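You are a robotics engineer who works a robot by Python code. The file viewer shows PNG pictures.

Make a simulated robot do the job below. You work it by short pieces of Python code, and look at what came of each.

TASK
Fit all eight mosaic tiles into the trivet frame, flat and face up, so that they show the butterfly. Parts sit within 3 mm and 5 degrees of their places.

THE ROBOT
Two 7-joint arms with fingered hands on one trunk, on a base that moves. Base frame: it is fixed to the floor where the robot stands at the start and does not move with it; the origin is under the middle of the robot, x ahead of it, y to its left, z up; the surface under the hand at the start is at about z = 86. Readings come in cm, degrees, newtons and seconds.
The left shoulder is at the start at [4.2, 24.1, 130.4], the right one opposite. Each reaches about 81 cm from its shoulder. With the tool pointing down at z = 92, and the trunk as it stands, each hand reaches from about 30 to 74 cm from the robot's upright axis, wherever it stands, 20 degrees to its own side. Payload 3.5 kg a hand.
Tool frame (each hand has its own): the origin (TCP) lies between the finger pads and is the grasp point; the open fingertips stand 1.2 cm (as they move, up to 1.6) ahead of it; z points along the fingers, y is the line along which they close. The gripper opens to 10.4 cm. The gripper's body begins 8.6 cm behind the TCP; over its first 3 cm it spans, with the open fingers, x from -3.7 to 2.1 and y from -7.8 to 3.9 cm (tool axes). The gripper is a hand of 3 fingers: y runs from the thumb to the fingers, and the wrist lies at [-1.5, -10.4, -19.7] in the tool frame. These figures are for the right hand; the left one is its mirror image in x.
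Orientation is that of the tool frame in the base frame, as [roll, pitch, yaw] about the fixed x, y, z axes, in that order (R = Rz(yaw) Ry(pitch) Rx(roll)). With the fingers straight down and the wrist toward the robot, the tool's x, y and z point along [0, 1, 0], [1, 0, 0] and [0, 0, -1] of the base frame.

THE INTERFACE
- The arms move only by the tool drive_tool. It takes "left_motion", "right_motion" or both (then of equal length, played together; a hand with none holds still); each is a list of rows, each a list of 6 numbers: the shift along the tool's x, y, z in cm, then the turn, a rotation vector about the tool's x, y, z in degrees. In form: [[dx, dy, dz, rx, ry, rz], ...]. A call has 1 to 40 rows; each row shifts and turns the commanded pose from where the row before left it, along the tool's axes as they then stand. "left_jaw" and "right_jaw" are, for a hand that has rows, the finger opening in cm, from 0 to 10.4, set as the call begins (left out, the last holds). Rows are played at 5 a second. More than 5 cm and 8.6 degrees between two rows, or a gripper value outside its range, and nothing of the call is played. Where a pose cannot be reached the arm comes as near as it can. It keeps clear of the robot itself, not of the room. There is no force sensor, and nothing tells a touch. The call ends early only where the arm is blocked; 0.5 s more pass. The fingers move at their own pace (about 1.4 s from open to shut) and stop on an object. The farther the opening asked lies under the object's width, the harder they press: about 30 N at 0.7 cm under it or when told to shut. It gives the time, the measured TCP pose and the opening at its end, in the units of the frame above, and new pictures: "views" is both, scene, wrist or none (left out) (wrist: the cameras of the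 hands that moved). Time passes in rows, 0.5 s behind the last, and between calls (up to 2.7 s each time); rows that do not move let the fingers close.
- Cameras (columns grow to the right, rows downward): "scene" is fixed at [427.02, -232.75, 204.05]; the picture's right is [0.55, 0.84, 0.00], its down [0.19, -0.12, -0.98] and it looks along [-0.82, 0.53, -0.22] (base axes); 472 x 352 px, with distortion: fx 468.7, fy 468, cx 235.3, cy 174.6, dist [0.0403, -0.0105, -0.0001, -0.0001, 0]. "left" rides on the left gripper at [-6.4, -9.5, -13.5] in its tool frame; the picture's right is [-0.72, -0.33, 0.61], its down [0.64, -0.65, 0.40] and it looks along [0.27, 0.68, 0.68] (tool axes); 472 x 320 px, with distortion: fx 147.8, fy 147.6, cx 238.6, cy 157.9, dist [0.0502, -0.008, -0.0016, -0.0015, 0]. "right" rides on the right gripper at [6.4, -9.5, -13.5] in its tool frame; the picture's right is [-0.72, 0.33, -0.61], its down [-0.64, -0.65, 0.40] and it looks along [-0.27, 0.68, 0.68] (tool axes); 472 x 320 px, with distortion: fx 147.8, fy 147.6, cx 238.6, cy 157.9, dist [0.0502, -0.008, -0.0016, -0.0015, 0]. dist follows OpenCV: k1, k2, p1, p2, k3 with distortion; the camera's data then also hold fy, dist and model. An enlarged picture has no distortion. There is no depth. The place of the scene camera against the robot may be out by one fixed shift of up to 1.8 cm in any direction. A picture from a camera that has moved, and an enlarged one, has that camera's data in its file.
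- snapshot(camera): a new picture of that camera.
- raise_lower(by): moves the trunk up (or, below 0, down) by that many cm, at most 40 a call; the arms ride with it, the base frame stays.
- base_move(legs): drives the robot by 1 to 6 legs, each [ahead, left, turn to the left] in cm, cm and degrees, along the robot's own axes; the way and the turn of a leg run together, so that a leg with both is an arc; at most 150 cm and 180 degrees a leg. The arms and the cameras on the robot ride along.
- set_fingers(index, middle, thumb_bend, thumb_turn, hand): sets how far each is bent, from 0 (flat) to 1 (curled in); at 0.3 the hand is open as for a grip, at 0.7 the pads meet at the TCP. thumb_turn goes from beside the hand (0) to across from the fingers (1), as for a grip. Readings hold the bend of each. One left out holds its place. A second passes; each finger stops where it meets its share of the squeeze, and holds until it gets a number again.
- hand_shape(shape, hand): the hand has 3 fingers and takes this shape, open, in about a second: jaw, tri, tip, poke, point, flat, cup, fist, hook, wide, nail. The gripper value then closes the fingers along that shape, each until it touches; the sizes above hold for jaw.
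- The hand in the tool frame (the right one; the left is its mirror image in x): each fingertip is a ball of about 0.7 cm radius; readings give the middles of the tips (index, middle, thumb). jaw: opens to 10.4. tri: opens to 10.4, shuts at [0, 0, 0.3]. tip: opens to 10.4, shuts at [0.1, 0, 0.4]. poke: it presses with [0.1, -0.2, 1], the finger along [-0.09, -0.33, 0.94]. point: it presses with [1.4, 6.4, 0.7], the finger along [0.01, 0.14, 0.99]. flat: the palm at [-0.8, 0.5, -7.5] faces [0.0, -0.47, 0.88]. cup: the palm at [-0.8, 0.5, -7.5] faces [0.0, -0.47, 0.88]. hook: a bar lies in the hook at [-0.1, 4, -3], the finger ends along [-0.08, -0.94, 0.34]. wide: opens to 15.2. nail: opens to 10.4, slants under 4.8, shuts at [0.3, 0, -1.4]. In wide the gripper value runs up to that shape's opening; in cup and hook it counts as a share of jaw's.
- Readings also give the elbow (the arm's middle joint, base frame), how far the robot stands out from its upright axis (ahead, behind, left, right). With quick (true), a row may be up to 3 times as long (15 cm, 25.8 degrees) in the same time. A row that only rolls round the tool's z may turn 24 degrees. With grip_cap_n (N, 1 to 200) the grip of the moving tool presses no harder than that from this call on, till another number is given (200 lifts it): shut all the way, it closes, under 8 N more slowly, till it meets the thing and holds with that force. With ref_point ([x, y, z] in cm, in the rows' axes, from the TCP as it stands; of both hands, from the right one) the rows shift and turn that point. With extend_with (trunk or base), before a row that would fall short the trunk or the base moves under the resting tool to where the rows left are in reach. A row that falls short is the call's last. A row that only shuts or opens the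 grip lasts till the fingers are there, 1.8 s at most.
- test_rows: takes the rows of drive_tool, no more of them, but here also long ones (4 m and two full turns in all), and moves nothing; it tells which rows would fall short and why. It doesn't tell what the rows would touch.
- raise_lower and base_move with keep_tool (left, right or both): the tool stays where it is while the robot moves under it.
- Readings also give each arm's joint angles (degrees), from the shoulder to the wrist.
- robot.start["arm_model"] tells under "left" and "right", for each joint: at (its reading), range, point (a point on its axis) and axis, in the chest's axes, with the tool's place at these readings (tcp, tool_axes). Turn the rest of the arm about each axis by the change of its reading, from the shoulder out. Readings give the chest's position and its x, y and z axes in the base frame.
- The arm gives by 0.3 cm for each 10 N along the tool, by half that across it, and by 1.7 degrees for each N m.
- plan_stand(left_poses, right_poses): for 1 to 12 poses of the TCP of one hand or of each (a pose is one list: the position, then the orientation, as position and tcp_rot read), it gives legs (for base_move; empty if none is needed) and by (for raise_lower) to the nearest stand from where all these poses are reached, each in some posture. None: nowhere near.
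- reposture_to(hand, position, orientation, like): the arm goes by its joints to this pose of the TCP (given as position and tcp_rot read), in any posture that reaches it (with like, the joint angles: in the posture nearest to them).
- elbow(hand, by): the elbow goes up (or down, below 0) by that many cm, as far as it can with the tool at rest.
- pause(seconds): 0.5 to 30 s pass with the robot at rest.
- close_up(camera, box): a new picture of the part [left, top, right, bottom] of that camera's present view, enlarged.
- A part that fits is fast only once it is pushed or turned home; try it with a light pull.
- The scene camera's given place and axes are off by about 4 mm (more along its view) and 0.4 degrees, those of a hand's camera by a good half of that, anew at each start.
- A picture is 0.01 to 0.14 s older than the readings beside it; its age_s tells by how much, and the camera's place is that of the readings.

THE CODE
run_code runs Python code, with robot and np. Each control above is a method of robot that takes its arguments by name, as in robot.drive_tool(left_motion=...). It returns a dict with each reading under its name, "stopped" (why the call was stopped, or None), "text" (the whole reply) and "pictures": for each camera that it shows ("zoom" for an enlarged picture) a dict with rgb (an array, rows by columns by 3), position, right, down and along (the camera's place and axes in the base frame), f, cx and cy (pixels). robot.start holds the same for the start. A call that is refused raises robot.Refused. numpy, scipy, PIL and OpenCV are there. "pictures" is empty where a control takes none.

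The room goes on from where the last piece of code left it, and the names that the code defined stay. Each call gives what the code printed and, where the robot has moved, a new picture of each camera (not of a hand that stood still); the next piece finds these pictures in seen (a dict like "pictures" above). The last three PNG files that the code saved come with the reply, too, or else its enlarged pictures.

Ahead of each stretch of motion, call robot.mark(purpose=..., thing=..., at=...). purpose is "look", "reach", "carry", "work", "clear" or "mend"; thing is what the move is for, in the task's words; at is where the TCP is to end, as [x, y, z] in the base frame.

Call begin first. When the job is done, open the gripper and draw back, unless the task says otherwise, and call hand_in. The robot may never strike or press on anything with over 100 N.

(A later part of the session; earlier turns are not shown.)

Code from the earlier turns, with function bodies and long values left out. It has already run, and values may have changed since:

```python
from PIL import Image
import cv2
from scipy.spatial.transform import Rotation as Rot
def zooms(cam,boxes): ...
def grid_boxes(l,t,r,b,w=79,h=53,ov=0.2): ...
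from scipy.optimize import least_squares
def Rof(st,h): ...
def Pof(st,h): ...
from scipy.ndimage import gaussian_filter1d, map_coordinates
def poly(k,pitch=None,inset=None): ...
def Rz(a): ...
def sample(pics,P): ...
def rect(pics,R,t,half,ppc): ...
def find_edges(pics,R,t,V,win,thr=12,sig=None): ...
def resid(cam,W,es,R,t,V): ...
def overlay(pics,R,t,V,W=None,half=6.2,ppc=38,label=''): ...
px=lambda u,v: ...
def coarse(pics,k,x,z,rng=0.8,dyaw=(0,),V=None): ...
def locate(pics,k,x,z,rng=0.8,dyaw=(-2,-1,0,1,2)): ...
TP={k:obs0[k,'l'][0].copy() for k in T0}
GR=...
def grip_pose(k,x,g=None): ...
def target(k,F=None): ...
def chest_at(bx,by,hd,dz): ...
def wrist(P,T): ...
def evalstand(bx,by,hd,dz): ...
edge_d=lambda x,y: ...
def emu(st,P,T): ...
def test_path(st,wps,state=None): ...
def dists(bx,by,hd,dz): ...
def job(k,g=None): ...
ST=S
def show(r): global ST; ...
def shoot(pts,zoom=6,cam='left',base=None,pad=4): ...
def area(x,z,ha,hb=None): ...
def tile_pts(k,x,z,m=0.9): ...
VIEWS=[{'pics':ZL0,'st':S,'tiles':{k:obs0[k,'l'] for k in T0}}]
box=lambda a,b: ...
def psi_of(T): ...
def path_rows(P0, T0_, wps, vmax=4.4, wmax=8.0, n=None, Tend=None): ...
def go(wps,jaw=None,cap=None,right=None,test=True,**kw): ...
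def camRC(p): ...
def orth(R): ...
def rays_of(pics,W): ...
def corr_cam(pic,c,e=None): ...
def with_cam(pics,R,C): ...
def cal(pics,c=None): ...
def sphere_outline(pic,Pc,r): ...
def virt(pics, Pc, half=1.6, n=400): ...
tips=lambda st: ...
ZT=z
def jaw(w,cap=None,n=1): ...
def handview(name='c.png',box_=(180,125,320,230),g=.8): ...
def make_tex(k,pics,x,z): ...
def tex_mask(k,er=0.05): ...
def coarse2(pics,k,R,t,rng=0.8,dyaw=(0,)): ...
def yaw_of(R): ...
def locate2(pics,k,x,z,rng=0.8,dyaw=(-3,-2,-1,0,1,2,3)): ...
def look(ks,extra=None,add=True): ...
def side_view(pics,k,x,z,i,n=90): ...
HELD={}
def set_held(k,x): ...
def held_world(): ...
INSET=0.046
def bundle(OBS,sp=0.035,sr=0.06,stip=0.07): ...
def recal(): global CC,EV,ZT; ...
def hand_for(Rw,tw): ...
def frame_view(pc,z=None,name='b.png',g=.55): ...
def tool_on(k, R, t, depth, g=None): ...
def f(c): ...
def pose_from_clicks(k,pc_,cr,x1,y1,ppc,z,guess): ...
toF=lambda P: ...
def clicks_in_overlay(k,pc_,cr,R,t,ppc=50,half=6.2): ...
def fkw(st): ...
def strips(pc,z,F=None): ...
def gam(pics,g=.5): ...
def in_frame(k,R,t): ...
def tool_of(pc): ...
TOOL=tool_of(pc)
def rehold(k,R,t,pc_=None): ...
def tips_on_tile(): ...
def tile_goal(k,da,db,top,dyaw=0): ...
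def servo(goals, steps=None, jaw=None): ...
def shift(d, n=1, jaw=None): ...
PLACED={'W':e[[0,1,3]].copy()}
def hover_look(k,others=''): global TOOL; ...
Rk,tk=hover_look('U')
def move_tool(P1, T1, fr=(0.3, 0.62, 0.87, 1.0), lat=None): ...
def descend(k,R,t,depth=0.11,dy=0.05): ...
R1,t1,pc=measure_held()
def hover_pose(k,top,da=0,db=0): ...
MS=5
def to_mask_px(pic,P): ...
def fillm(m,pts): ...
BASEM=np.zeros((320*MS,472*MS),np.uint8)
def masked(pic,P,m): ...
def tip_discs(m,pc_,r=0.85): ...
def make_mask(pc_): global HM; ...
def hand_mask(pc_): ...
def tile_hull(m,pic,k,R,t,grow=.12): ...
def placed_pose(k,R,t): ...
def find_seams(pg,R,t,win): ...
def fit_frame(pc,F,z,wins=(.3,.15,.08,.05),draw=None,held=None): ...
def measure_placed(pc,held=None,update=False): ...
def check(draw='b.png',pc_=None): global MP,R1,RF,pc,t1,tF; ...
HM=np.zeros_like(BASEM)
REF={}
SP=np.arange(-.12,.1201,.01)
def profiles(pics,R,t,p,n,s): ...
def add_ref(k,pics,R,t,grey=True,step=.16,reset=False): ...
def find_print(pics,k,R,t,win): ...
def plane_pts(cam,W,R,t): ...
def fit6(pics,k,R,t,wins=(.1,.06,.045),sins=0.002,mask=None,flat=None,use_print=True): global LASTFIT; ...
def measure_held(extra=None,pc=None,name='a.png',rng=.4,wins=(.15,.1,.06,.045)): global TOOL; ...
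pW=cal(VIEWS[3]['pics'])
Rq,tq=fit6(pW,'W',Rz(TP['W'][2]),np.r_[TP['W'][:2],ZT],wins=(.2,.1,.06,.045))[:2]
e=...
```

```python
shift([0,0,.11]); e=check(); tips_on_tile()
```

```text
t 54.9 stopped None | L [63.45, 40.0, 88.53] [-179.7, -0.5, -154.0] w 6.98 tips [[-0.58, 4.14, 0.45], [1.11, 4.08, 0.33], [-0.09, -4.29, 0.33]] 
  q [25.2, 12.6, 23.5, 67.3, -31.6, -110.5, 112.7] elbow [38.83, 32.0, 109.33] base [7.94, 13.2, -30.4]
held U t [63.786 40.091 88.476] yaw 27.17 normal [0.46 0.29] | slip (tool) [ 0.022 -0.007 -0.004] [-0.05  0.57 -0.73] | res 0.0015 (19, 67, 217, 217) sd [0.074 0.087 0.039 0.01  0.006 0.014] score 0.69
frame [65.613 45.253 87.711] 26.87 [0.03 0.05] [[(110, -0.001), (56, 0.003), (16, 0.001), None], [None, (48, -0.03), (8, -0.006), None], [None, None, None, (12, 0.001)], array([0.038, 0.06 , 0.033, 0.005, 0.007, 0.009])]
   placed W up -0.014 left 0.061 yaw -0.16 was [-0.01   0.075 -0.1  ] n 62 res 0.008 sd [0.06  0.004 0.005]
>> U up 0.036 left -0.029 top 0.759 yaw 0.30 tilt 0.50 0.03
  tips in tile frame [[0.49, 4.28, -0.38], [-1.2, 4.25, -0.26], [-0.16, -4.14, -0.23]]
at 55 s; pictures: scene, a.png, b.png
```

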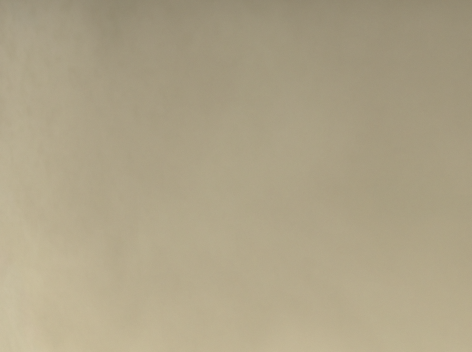

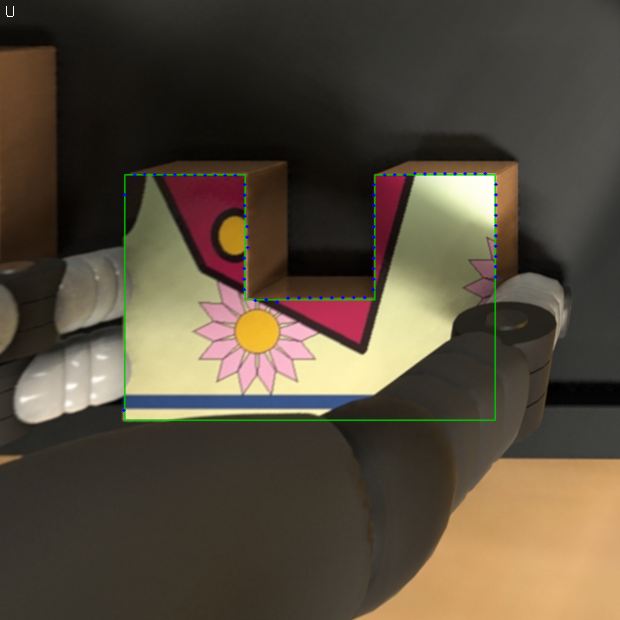

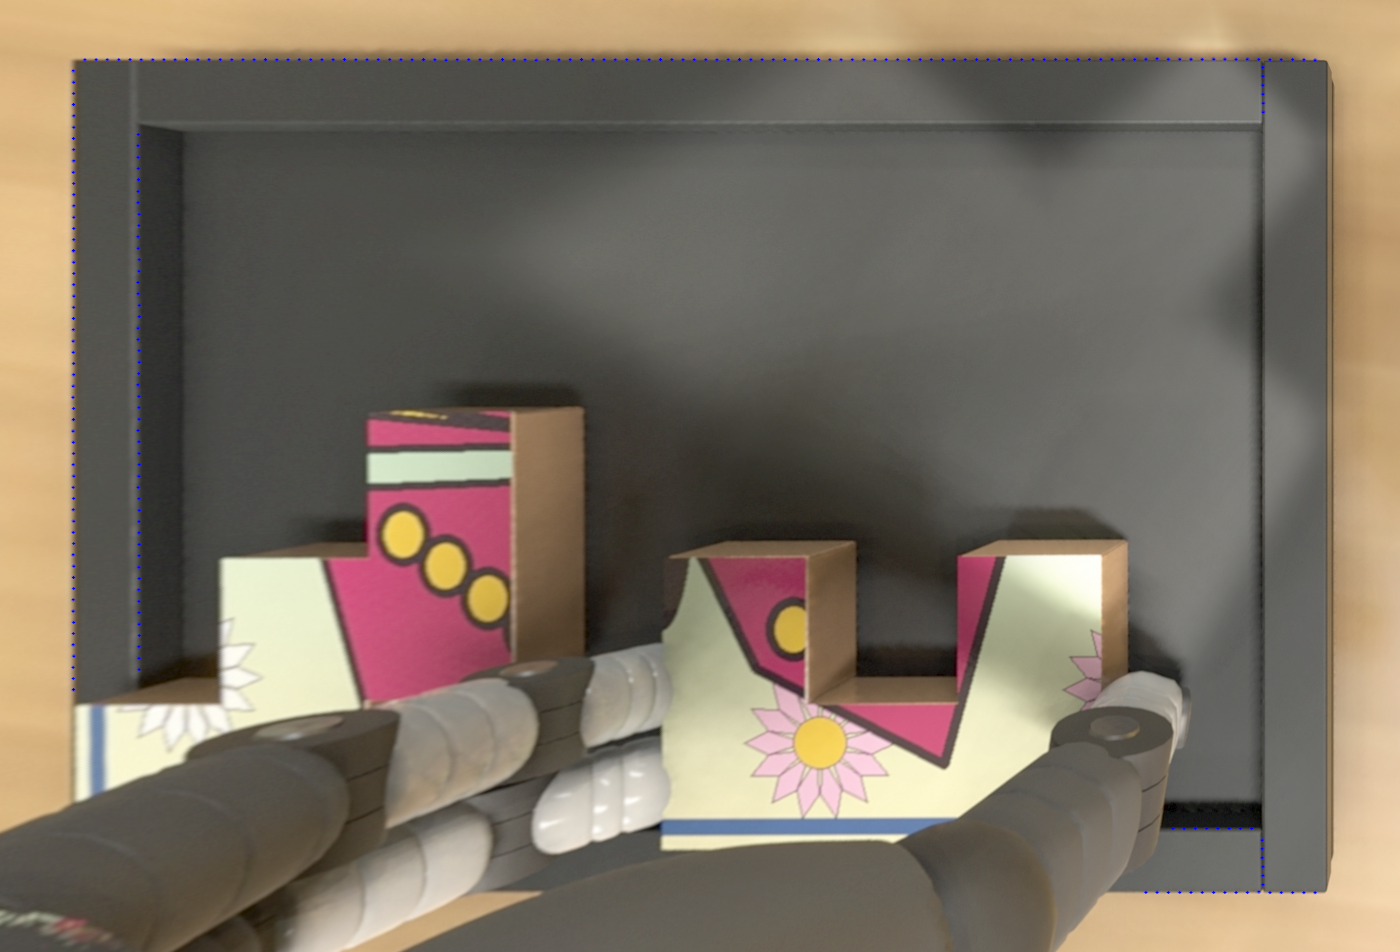

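```python
robot.mark(purpose='clear',thing='mosaic tile (U-shaped, bottom edge)',at=[float(v) for v in Pof(ST,'left')])
jaw(8.0); e=check(); tips_on_tile()
```

```text
t 56.1 stopped None | L [63.47, 40.04, 88.58] [-179.7, -0.5, -154.0] w 7.95 tips [[-0.62, 4.73, 0.32], [1.09, 4.63, 0.41], [0.07, -4.76, 0.28]] 
  q [25.2, 12.6, 23.5, 67.3, -31.6, -110.5, 112.7] elbow [38.91, 32.08, 109.86] base [7.94, 13.2, -30.4]
held U t [63.793 40.087 88.367] yaw 27.15 normal [ 0.01 -0.07] | slip (tool) [ 0.017 -0.031  0.16 ] [ 0.1  -0.56 -0.04] | res 0.0017 (24, 80, 226, 226) sd [0.07  0.086 0.038 0.01  0.006 0.014] score 0.72
frame [65.609 45.248 87.705] 26.88 [0.02 0.06] [[(110, -0.001), (56, 0.003), (17, 0.002), None], [None, (48, -0.03), (12, -0.002), None], [None, None, None, (12, 0.0)], array([0.038, 0.06 , 0.033, 0.005, 0.007, 0.009])]
   placed W up -0.011 left 0.060 yaw -0.18 was [-0.01   0.075 -0.1  ] n 60 res 0.008 sd [0.065 0.004 0.005]
>> U up 0.046 left -0.033 top 0.656 yaw 0.27 tilt -0.07 -0.11
  tips in tile frame [[0.55, 4.9, -0.11], [-1.16, 4.83, -0.18], [-0.31, -4.58, -0.0]]
at 56 s; pictures: scene, left, a.png, b.png
```

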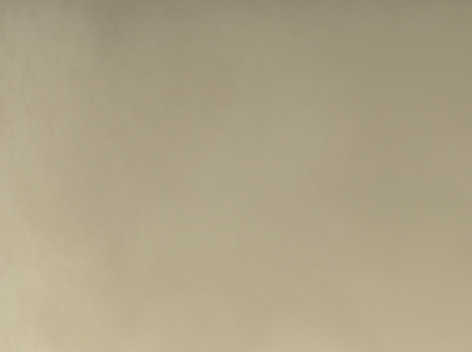

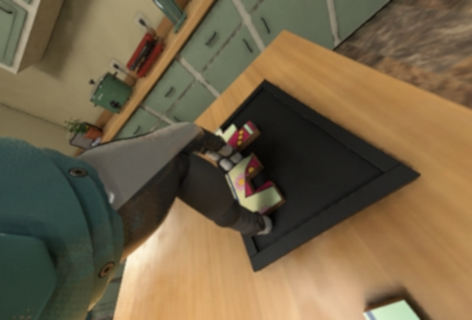

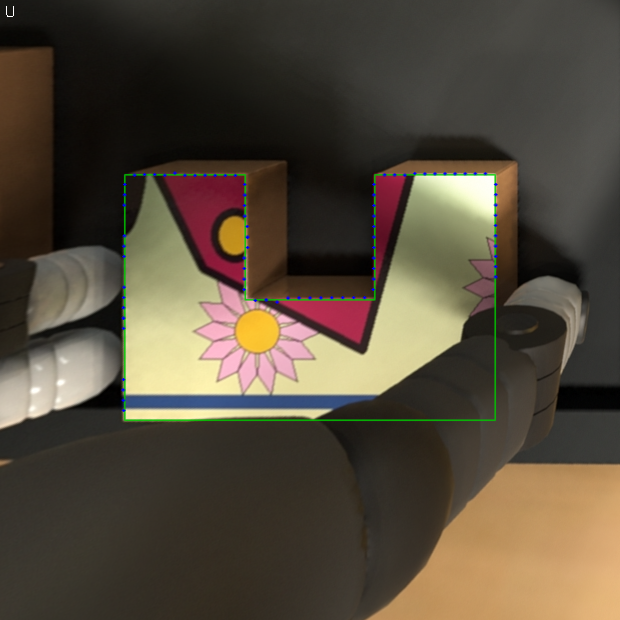

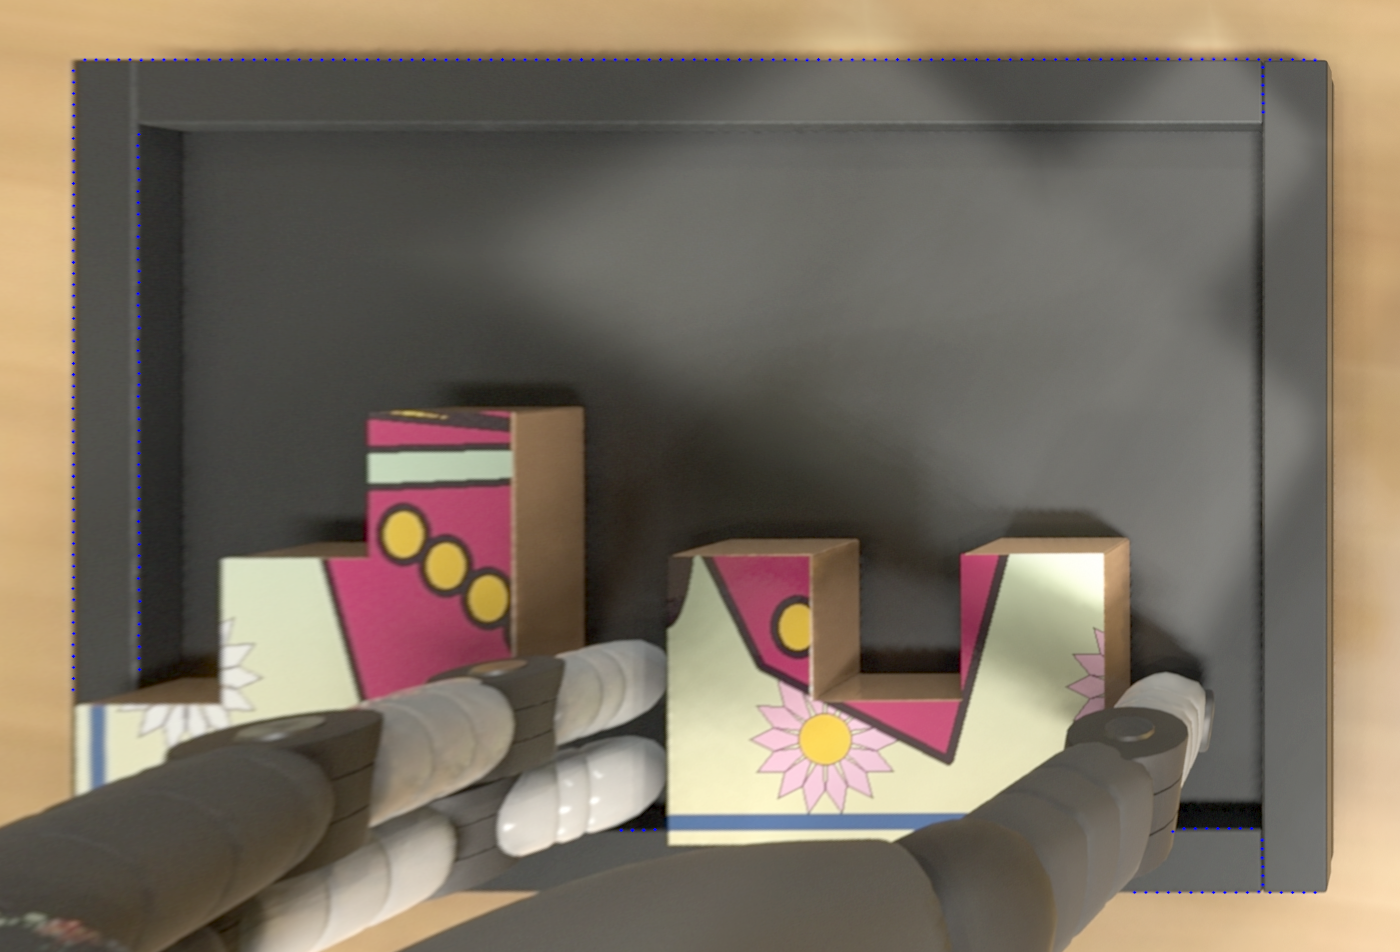

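```python
PLACED['U']=e[[0,1,3]].copy()
GR['Y']=((0.5,1.42),-90,1)
xy,ps=grip_pose('Y',TP['Y']); P=Pof(ST,'left'); p0=psi_of(Rof(ST,'left'))
w=[(P+[0,0,2.6],p0-2),((61,24,96.5),62),(np.r_[xy,98.0],ps)]
up8=lambda J:[(p+[0,0,8],a) for p,a in J]
print(test_path(None,w+up8(job('Y')[1:]+job('L')),ST))
robot.mark(purpose='reach',thing='mosaic tile (Y-shaped, left edge)',at=[float(xy[0]),float(xy[1]),87.35])
r=go([w[0]],vmax=1.3) if False else None
rows=path_rows(P,Rof(ST,'left'),[(np.array(p,float),a) for p,a in w]); print(np.round(rows[:4],2))
```

```text
every row is in reach
[[ 0.01 -0.01 -1.7  -0.02 -0.01  1.03]
 [ 0.29 -0.42 -2.23 -0.06  0.    5.5 ]
 [ 0.88 -1.62 -1.32 -0.08  0.    7.72]
 [ 0.83 -2.2  -0.83 -0.08  0.    7.72]]
at 56 s; pictures: scene
```

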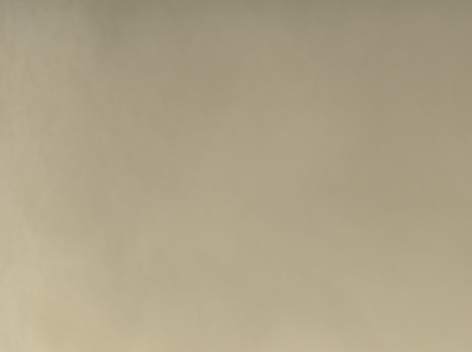

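```python
def lift_out(dz=(0.7,1.1,0.7)):
    P=Pof(ST,'left'); robot.mark(purpose='clear',thing='the tile just set down',at=[float(P[0]),float(P[1]),float(P[2]+sum(dz))])
    n=Rof(ST,'left').T@[0,0,1.]
    r=robot.drive_tool(left_motion=[[float(v) for v in n*d]+[0,0,0] for d in dz]); show(r)
lift_out()
robot.mark(purpose='reach',thing='mosaic tile (Y-shaped, left edge)',at=[float(xy[0]),float(xy[1]),87.35])
r=go([((61,24,95.5),68),(np.r_[xy,98.2],ps)],jaw=3.5)
r=robot.raise_lower(by=-8); show(r); print(r['chest position'],r['right_position'])
Rk,tk=hover_look('Y'); handview()
```

```text
t 57.0 stopped None | L [63.52, 40.07, 91.0] [-179.7, -0.5, -154.0] w 7.95 tips [[-0.62, 4.73, 0.32], [1.09, 4.63, 0.41], [0.07, -4.76, 0.28]] 
  q [25.0, 12.8, 23.3, 72.3, -32.3, -114.8, 110.0] elbow [38.91, 32.35, 109.59] base [7.94, 13.2, -30.4]
17 rows t 60.9 stopped None | L [56.81, -5.11, 97.99] [-180.0, -0.3, 91.9] w 3.54 tips [[-0.6, 2.43, 0.45], [1.1, 2.39, 0.36], [0.02, -2.54, 0.27]] 
  q [33.7, -1.1, -39.1, 84.8, -16.1, -96.8, 65.6] elbow [37.21, 21.41, 111.17] base [7.94, 13.2, -30.4]
t 62.4 stopped None | L [56.74, -5.05, 90.14] [-179.9, -0.1, 92.1] w 3.54 tips [[-0.6, 2.43, 0.45], [1.1, 2.39, 0.36], [0.02, -2.54, 0.27]] 
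  q [33.8, -0.4, -39.4, 88.9, -16.9, -98.8, 65.5] elbow [37.64, 21.38, 102.32] base [7.94, 13.2, -30.4]
[10.45, 11.91, 127.53] [29.06, -33.79, 105.2]
Y [57.17 -7.   91.67] moved [-0.11 -0.28  0.05] n 117 res 0.007 score 0.71
6dof [57.145 -7.006 87.3  ] 91.28 [0.2  0.84]
  tips in tile frame [[1.14, -2.14, 2.36], [2.84, -2.09, 2.45], [1.73, 2.84, 2.54]]
at 62 s; pictures: scene, right, left, a.png, c.png
```

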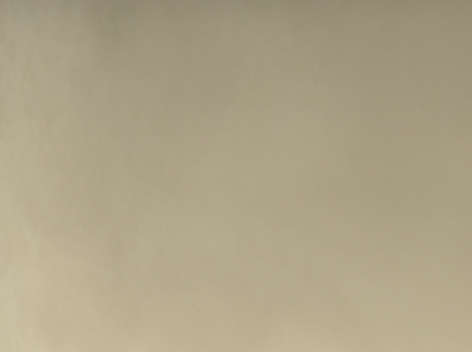

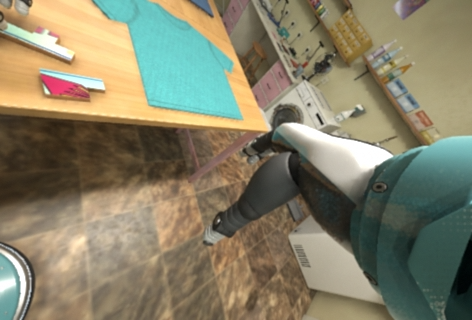

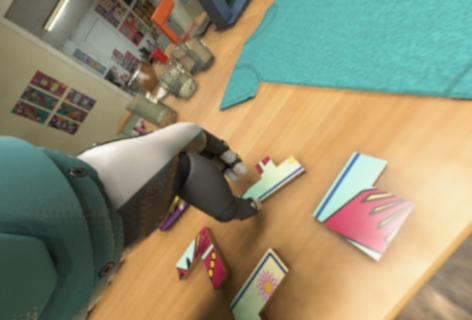

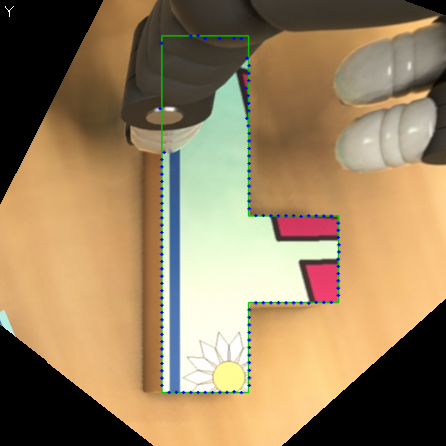

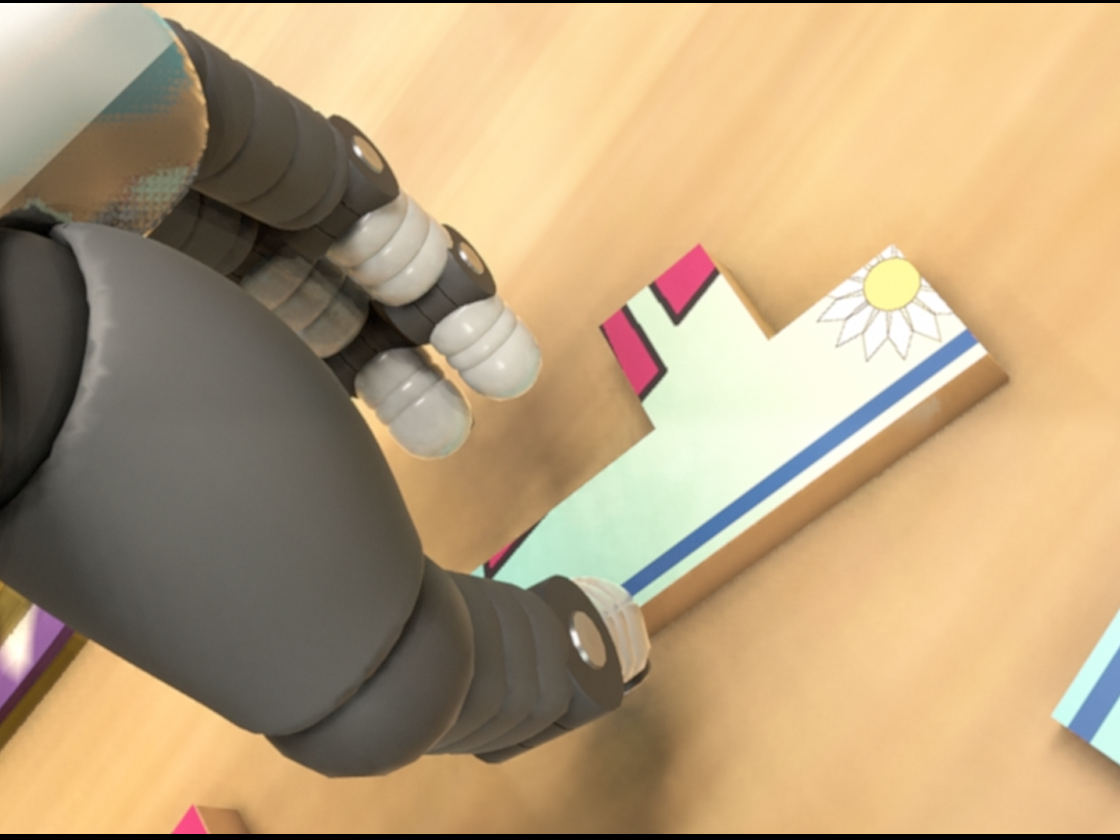

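```python
def fit_on_table(pc_,k,m,z=None,sz=.15,use_print=True):
    x=locate2(pc_,k,TP[k],ZT)[0]
    o=fit6(pc_,k,Rz(x[2]),np.r_[x[:2],ZT],wins=(.1,.06,.045),mask=m,flat=(np.array([0,0,1.]),np.array([0,0,z or ZT]),sz),use_print=use_print)
    print(k,o[1].round(3),round(yaw_of(o[0]),2),'res',round(o[4],4),LASTFIT,'sd z',o[5][5].round(3),'inset',round(o[6],3)); return o
def hover_look(k,others=''):
    global TOOL,pcH
    make_mask(None)
    pcH=cal(shoot(np.vstack([tile_pts(j,TP[j],ZT) for j in k+others]))); TOOL=tool_of(pcH); m=hand_mask(pcH)|BASEM*0
    ims=[]
    for j in others+k:
        R,t,es,W=fit_on_table(pcH,j,m)[:4]; ims.append(overlay(pcH,R,t,poly(j),W,ppc=30,label=j)); SEEN[j]=(pcH,R,t)
    Image.fromarray(np.hstack(ims)).save('a.png')
    rehold(k,R,t,pcH); tips_on_tile(); return R,t
SEEN={}
Rk,tk=hover_look('Y','PNV')
```

```text
P [ 50.463 -13.408  87.223] 23.98 res 0.0013 (114, 115, 0, 0) sd z 0.013 inset 0.044
N [46.581  0.096 87.233] 111.32 res 0.0025 (75, 76, 0, 0) sd z 0.019 inset 0.044
V [53.871  6.917 87.156] 20.51 res 0.0051 (117, 140, 0, 0) sd z 0.013 inset 0.048
Y [57.185 -7.001 87.226] 91.7 res 0.0049 (79, 115, 0, 0) sd z 0.016 inset 0.044
  tips in tile frame [[1.12, -2.09, 2.43], [2.82, -2.05, 2.52], [1.72, 2.88, 2.62]]
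at 62 s; pictures: a.png
```

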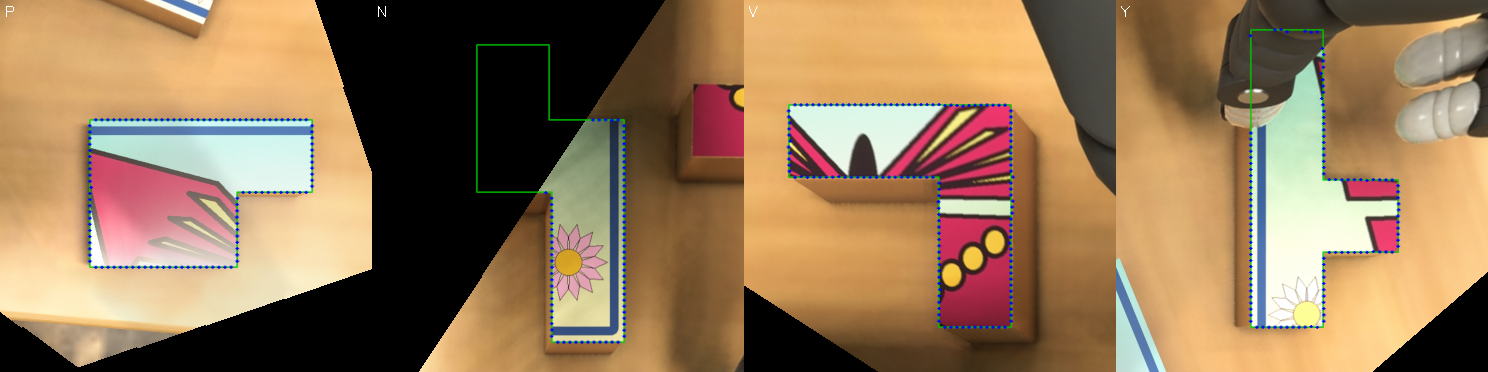

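```python
def make_mask(pc_=None,name=None):
    global HM
    l,t,r,b=170,120,300,262
    Z=cal(zooms('left',grid_boxes(l-4,t-4,r+4,b+4,95,64,.15))); R,C=camRC(Z[0])
    U,V=np.meshgrid(np.arange(l*MS,r*MS)/MS,np.arange(t*MS,b*MS)/MS)
    im0=sample(Z,C+R[:,2]+((U-238.6)/147.8)[...,None]*R[:,0]+((V-157.9)/147.8)[...,None]*R[:,1])[0]
    im=cv2.GaussianBlur(im0.astype(np.float32),(0,0),1.5); mx=im.max(2); ch=mx-im.min(2)
    g=((ch<42)&(mx<150)).astype(np.uint8); g=cv2.morphologyEx(g,cv2.MORPH_CLOSE,np.ones((3,3))); g=cv2.morphologyEx(g,cv2.MORPH_OPEN,cv2.getStructuringElement(2,(25,25)))
    n,lab,stt,_=cv2.connectedComponentsWithStats(g); g=(lab==1+stt[1:,4].argmax()).astype(np.uint8)
    HM=np.zeros_like(BASEM); HM[t*MS:b*MS,l*MS:r*MS]=cv2.dilate(g,cv2.getStructuringElement(2,(9,9)))
    if name:
        o=np.clip(im0,0,255).astype(np.uint8).copy(); cs,_=cv2.findContours(hand_mask(Z)[t*MS:b*MS,l*MS:r*MS].copy(),cv2.RETR_LIST,cv2.CHAIN_APPROX_NONE); cv2.drawContours(o,cs,-1,(0,255,0),1); Image.fromarray(o).save(name)
make_mask(); m=hand_mask(pcH)
for k in 'PVY':
    R,t=fit_on_table(pcH,k,m,z=87.225,sz=.003,use_print=False)[:2]; print(add_ref(k,pcH,R,t,grey=(k=='Y'),reset=True))
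Rk,tk=R,t
R1,t1,pc=descend('Y',Rk,tk,depth=0.10)
```

```text
P [ 50.463 -13.408  87.225] 23.98 res 0.0013 (114, 115, 0, 0) sd z 0.003 inset 0.044
240
V [53.843  6.849 87.223] 20.6 res 0.0046 (105, 136, 0, 0) sd z 0.003 inset 0.051
359
Y [57.186 -7.    87.225] 91.69 res 0.0041 (76, 107, 0, 0) sd z 0.003 inset 0.043
165
[-0.01 -0.11  2.78 -0.06 -0.17  0.31] t 63.7 stopped None | L [56.56, -5.16, 87.18] [-180.0, -0.3, 91.4] w 3.54 tips [[-0.6, 2.43, 0.45], [1.1, 2.39, 0.36], [0.02, -2.54, 0.27]] 
  q [31.8, -0.3, -40.0, 85.6, -17.7, -94.0, 67.2] elbow [36.79, 21.99, 101.54] base [7.94, 13.2, -30.4]
held Y t [57.24  -6.734 87.161] yaw 91.58 normal [0.08 0.03] | slip (tool) [ 0.013  0.104 -0.149] [0.04 0.37 0.13] | res 0.0016 (73, 90, 152, 152) sd [0.153 0.157 0.102 0.02  0.004 0.028] score 0.67
  tips in tile frame [[1.09, -1.88, -0.49], [2.79, -1.84, -0.39], [1.72, 3.09, -0.31]]
at 64 s; pictures: scene, left, a.png
```

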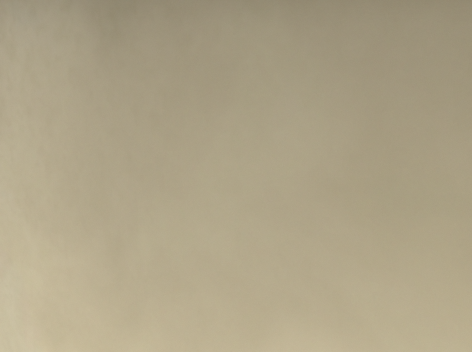

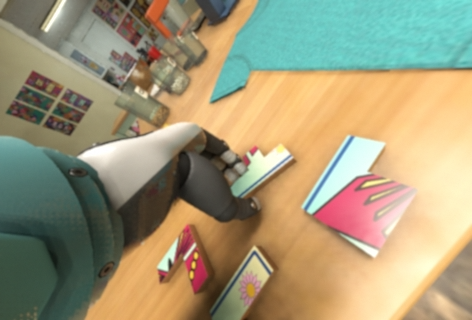

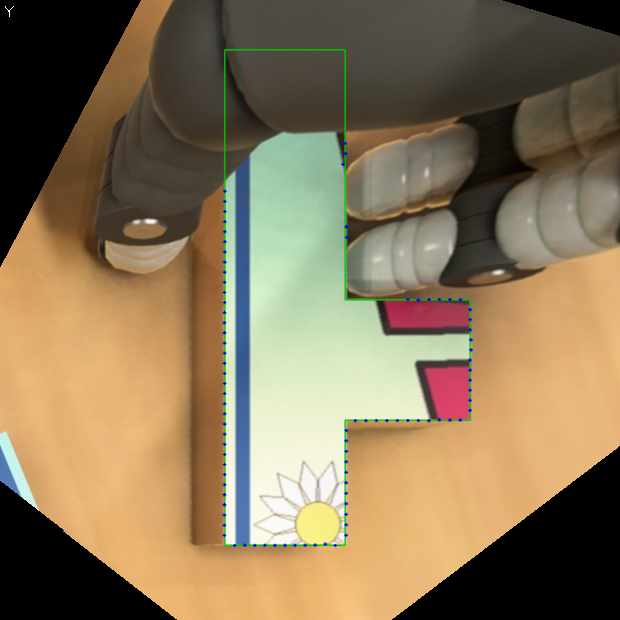

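```python
NOMT=np.array([0.39,0.39,0.30])
def close_on(dy=0,dz=0,cap=10):
    rows=[[0,float(dy),float(dz),0,0,0]]+[[0]*6]*3 if abs(dy)+abs(dz)>0 else [[0]*6]
    r=robot.drive_tool(left_motion=rows,left_jaw=0.0,grip_cap_n=cap); show(r)
    HELD['t']=HELD['t']-[0,dy,dz]; make_mask(name='c.png'); out=measure_held(); tips_on_tile(); return out
R1,t1,pc=close_on(0.08,-0.11)
```

```text
t 65.0 stopped None | L [56.61, -5.23, 87.31] [-179.9, -0.3, 91.4] w 2.02 tips [[-0.63, 1.58, 0.38], [1.09, 1.57, 0.46], [0.09, -1.78, 0.3]] 
  q [32.0, -0.4, -39.9, 85.5, -17.6, -94.0, 67.1] elbow [36.99, 22.1, 101.35] base [7.94, 13.2, -30.4]
held Y t [57.131 -6.839 87.448] yaw 92.33 normal [ 0.4 -0.2] | slip (tool) [ 0.016 -0.127 -0.101] [ 0.24 -0.26  0.81] | res 0.0015 (65, 80, 143, 143) sd [0.159 0.154 0.103 0.02  0.004 0.028] score 0.61
  tips in tile frame [[1.02, -1.25, -0.41], [2.74, -1.27, -0.49], [1.8, 2.1, -0.35]]
at 65 s; pictures: scene, left, c.png, a.png
```

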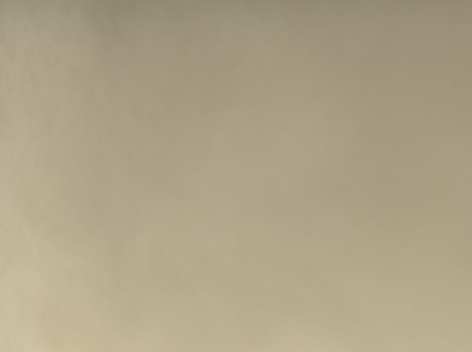

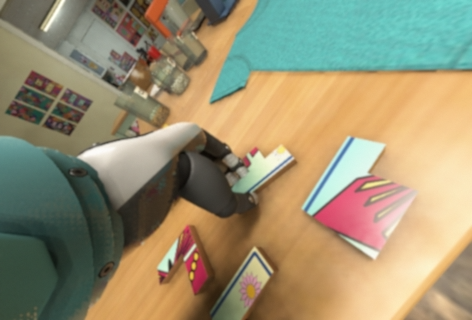

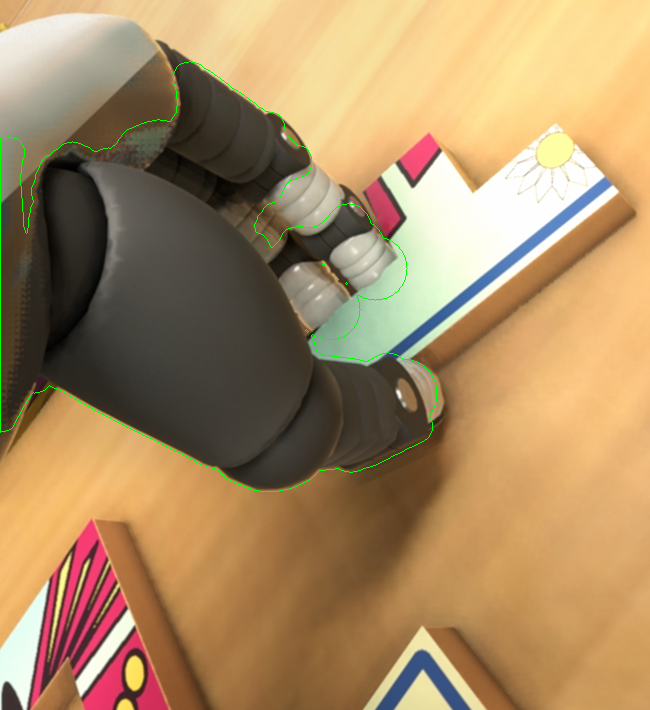

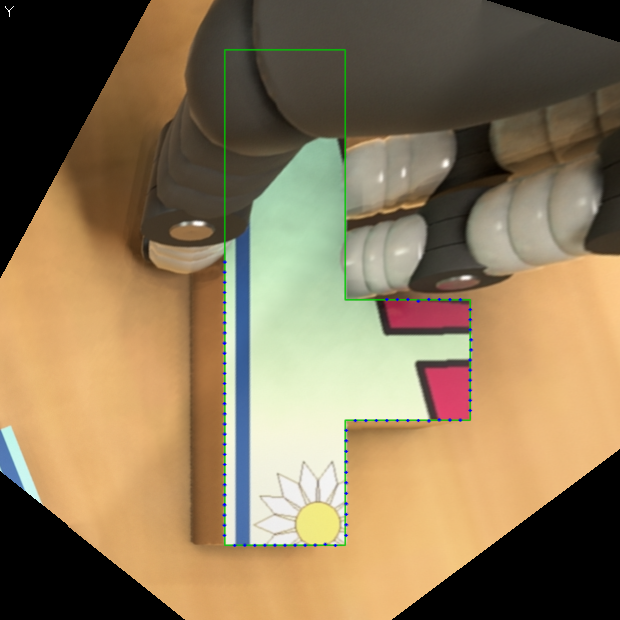

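```python
b,pb=grip_pose('Y',target('Y'))
robot.mark(purpose='carry',thing='mosaic tile (Y-shaped, left edge)',at=[float(b[0]),float(b[1]),88.6])
P=Pof(ST,'left'); p0=psi_of(Rof(ST,'left'))
r=go([(P+[0,0.1,1.3],p0),(P+[-.8,2.5,2.6],p0-3),((53.5,14,90.2),-18),((54.5,29,90.4),-35)],vmax=3.6)
R1,t1,pc=measure_held(); tips_on_tile()
```

```text
12 rows t 67.9 stopped None | L [54.64, 29.21, 90.09] [180.0, 0.0, 55.1] w 1.78 tips [[-0.63, 1.58, 0.38], [1.09, 1.57, 0.46], [-0.03, -1.94, 0.27]] 
  q [-44.3, 66.3, 16.6, 131.8, 31.1, -45.4, 40.2] elbow [33.01, 59.32, 118.05] base [7.94, 13.2, -30.4]
held Y t [53.937 27.704 89.89 ] yaw 55.95 normal [-0.03 -2.3 ] | slip (tool) [ 0.02  -0.031  0.17 ] [ 1.14 -2.   -0.2 ] | res 0.0012 (65, 81, 143, 143) sd [0.089 0.207 0.102 0.017 0.009 0.027] score 0.53
  tips in tile frame [[1.0, -1.28, -0.25], [2.71, -1.3, -0.39], [1.64, 2.23, -0.25]]
at 68 s; pictures: scene, left, a.png
```

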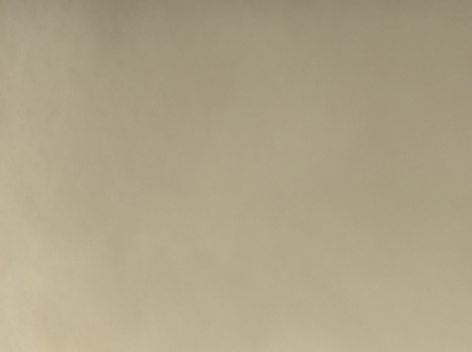

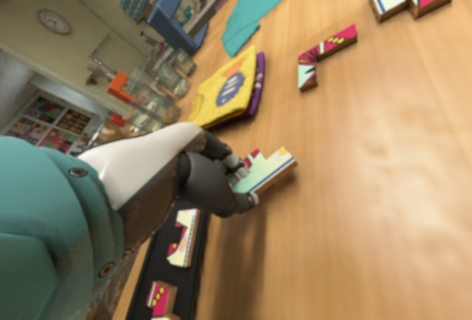

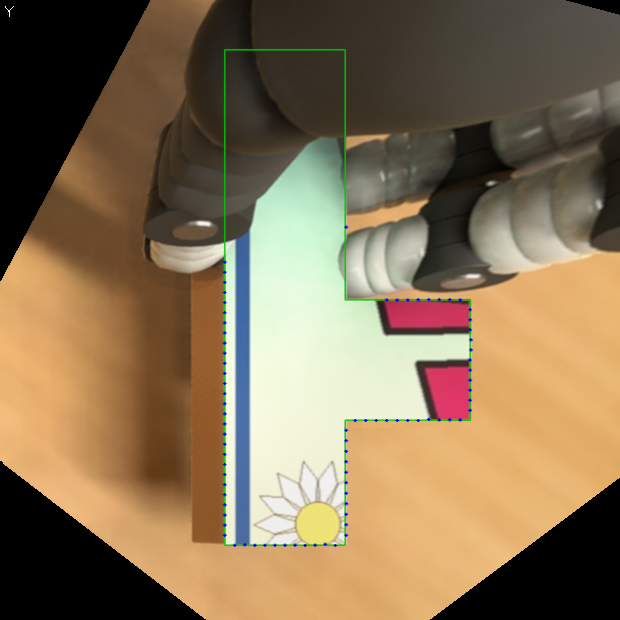

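```python
P1,T1=hover_pose('Y',2.35,0.08,0.05)
r=go([((58.5,43,90.9),-52),(P1+[-.8,-1.6,.5],psi_of(T1)+2),(P1,psi_of(T1))],Tend=T1,vmax=3.8)
e=check(); tips_on_tile()
```

```text
9 rows t 70.0 stopped None | L [64.13, 53.96, 90.09] [177.9, 2.1, 26.1] w 1.78 tips [[-0.55, 1.48, 0.36], [1.04, 1.43, 0.34], [-0.18, -1.86, 0.3]] 
  q [-28.6, 65.2, 31.2, 62.0, 113.8, -70.6, -84.0] elbow [35.23, 57.78, 116.36] base [7.94, 13.2, -30.4]
held Y t [62.776 52.881 89.954] yaw 28.14 normal [-1.02  0.9 ] | slip (tool) [0.016 0.007 0.064] [-0.69 -0.62  1.3 ] | res 0.0017 (48, 77, 141, 141) sd [0.118 0.238 0.129 0.012 0.02  0.03 ] score 0.55
frame [65.597 45.168 87.665] 26.72 [0.07 0.02] [[(9, -0.001), (73, 0.0), (110, 0.0), (58, -0.004)], [(2, -0.004), None, None, (49, -0.031)], [None, (12, -0.0), None, (5, 0.021)], array([0.038, 0.05 , 0.035, 0.005, 0.01 , 0.012])]
   placed W up -0.030 left 0.128 yaw 0.04 was [-0.01   0.075 -0.1  ] n 76 res 0.003 sd [0.03  0.002 0.003]
   placed U up 0.047 left 0.036 yaw 0.29 was [ 0.046 -0.033  0.266] n 137 res 0.004 sd [0.029 0.002 0.005]
>> Y up -0.055 left -0.091 top 2.288 yaw 1.42 tilt -0.58 1.28
  tips in tile frame [[1.04, -1.2, -0.2], [2.63, -1.2, -0.25], [1.52, 2.13, -0.2]]
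at 70 s; pictures: scene, left, a.png, b.png
```

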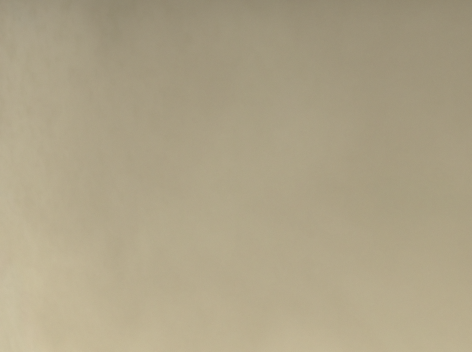

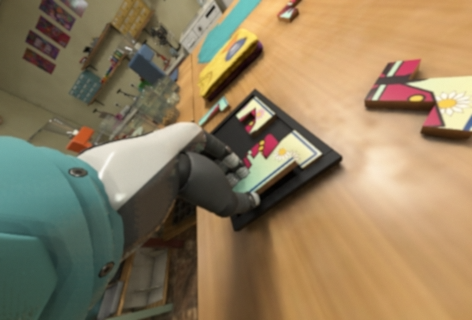

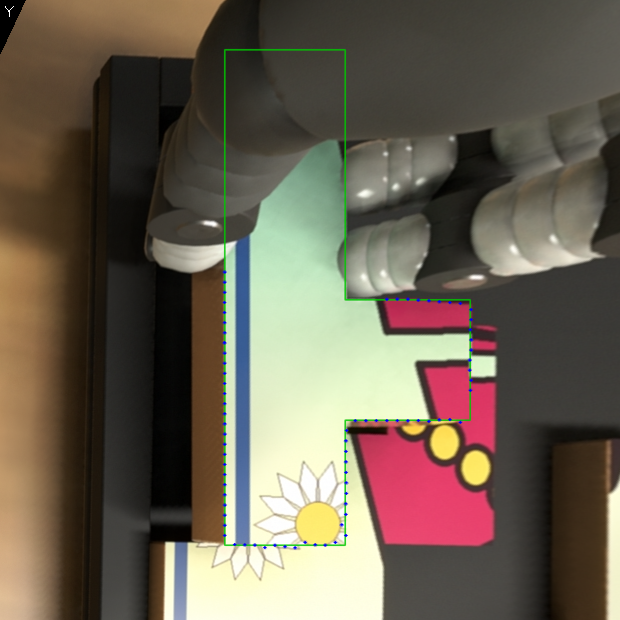

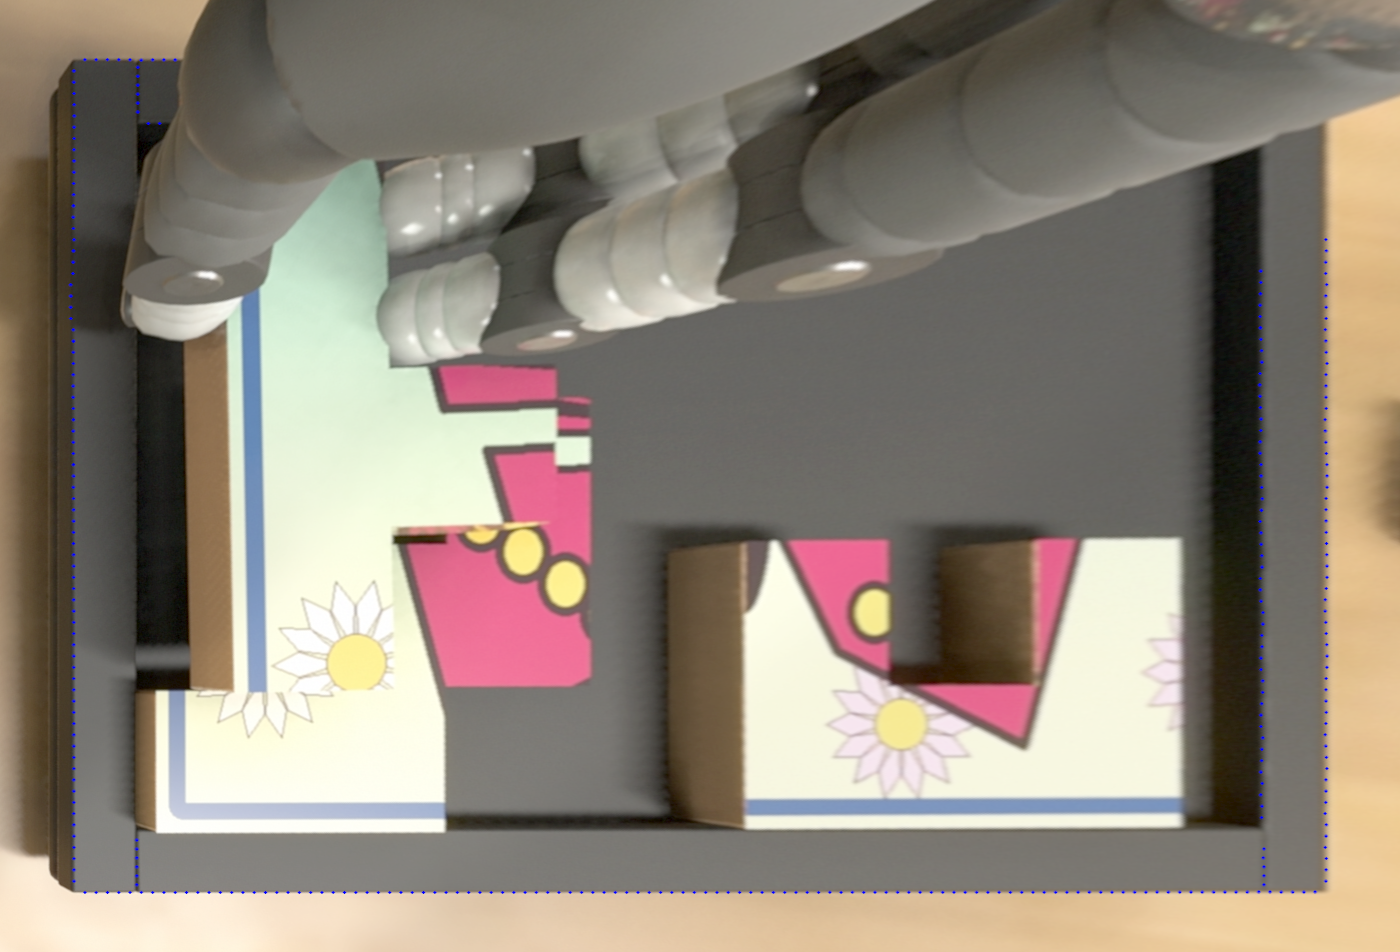

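```python
ZTOP=0.635; PLACED['W']=np.array([-0.02,0.10,-0.05]); PLACED['U']=np.array([0.047,-0.02,0.28])
servo([tile_goal('Y',.08,.18,2.0),tile_goal('Y',.06,.16,1.42)],steps=[1,2])
e=check(); tips_on_tile()
```

```text
3 rows [ 0.16 -0.23  0.87  1.32 -0.63  1.35] t 70.9 stopped None | L [64.0, 54.23, 89.21] [179.7, 2.3, 24.7] w 1.78 tips [[-0.55, 1.48, 0.36], [1.04, 1.43, 0.34], [-0.18, -1.86, 0.3]] 
  q [-25.9, 67.0, 26.0, 59.4, 114.9, -70.5, -86.1] elbow [36.14, 57.36, 116.81] base [7.94, 13.2, -30.4]
held Y t [62.801 53.142 89.099] yaw 26.64 normal [ 0.15 -0.61] | slip (tool) [-0.006 -0.021 -0.031] [ 0.21  0.08 -0.05] | res 0.0017 (55, 79, 141, 141) sd [0.109 0.232 0.122 0.01  0.018 0.029] score 0.57
frame [65.643 45.087 87.616] 26.8 [0.06 0.05] [[(6, -0.003), (72, -0.001), (110, 0.0), (58, -0.001)], [None, None, None, (50, -0.026)], [None, (8, 0.005), None, (4, 0.031)], array([0.043, 0.053, 0.036, 0.005, 0.013, 0.014])]
   placed W up -0.031 left 0.102 yaw 0.07 was [-0.02  0.1  -0.05] n 77 res 0.005 sd [0.032 0.002 0.003]
   placed U up 0.043 left -0.010 yaw 0.31 was [ 0.047 -0.02   0.28 ] n 137 res 0.005 sd [0.03  0.002 0.005]
>> Y up 0.092 left 0.221 top 1.487 yaw -0.16 tilt -0.22 -0.63
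  tips in tile frame [[1.04, -1.22, -0.22], [2.63, -1.22, -0.27], [1.53, 2.11, -0.24]]
at 71 s; pictures: scene, left, a.png, b.png
```

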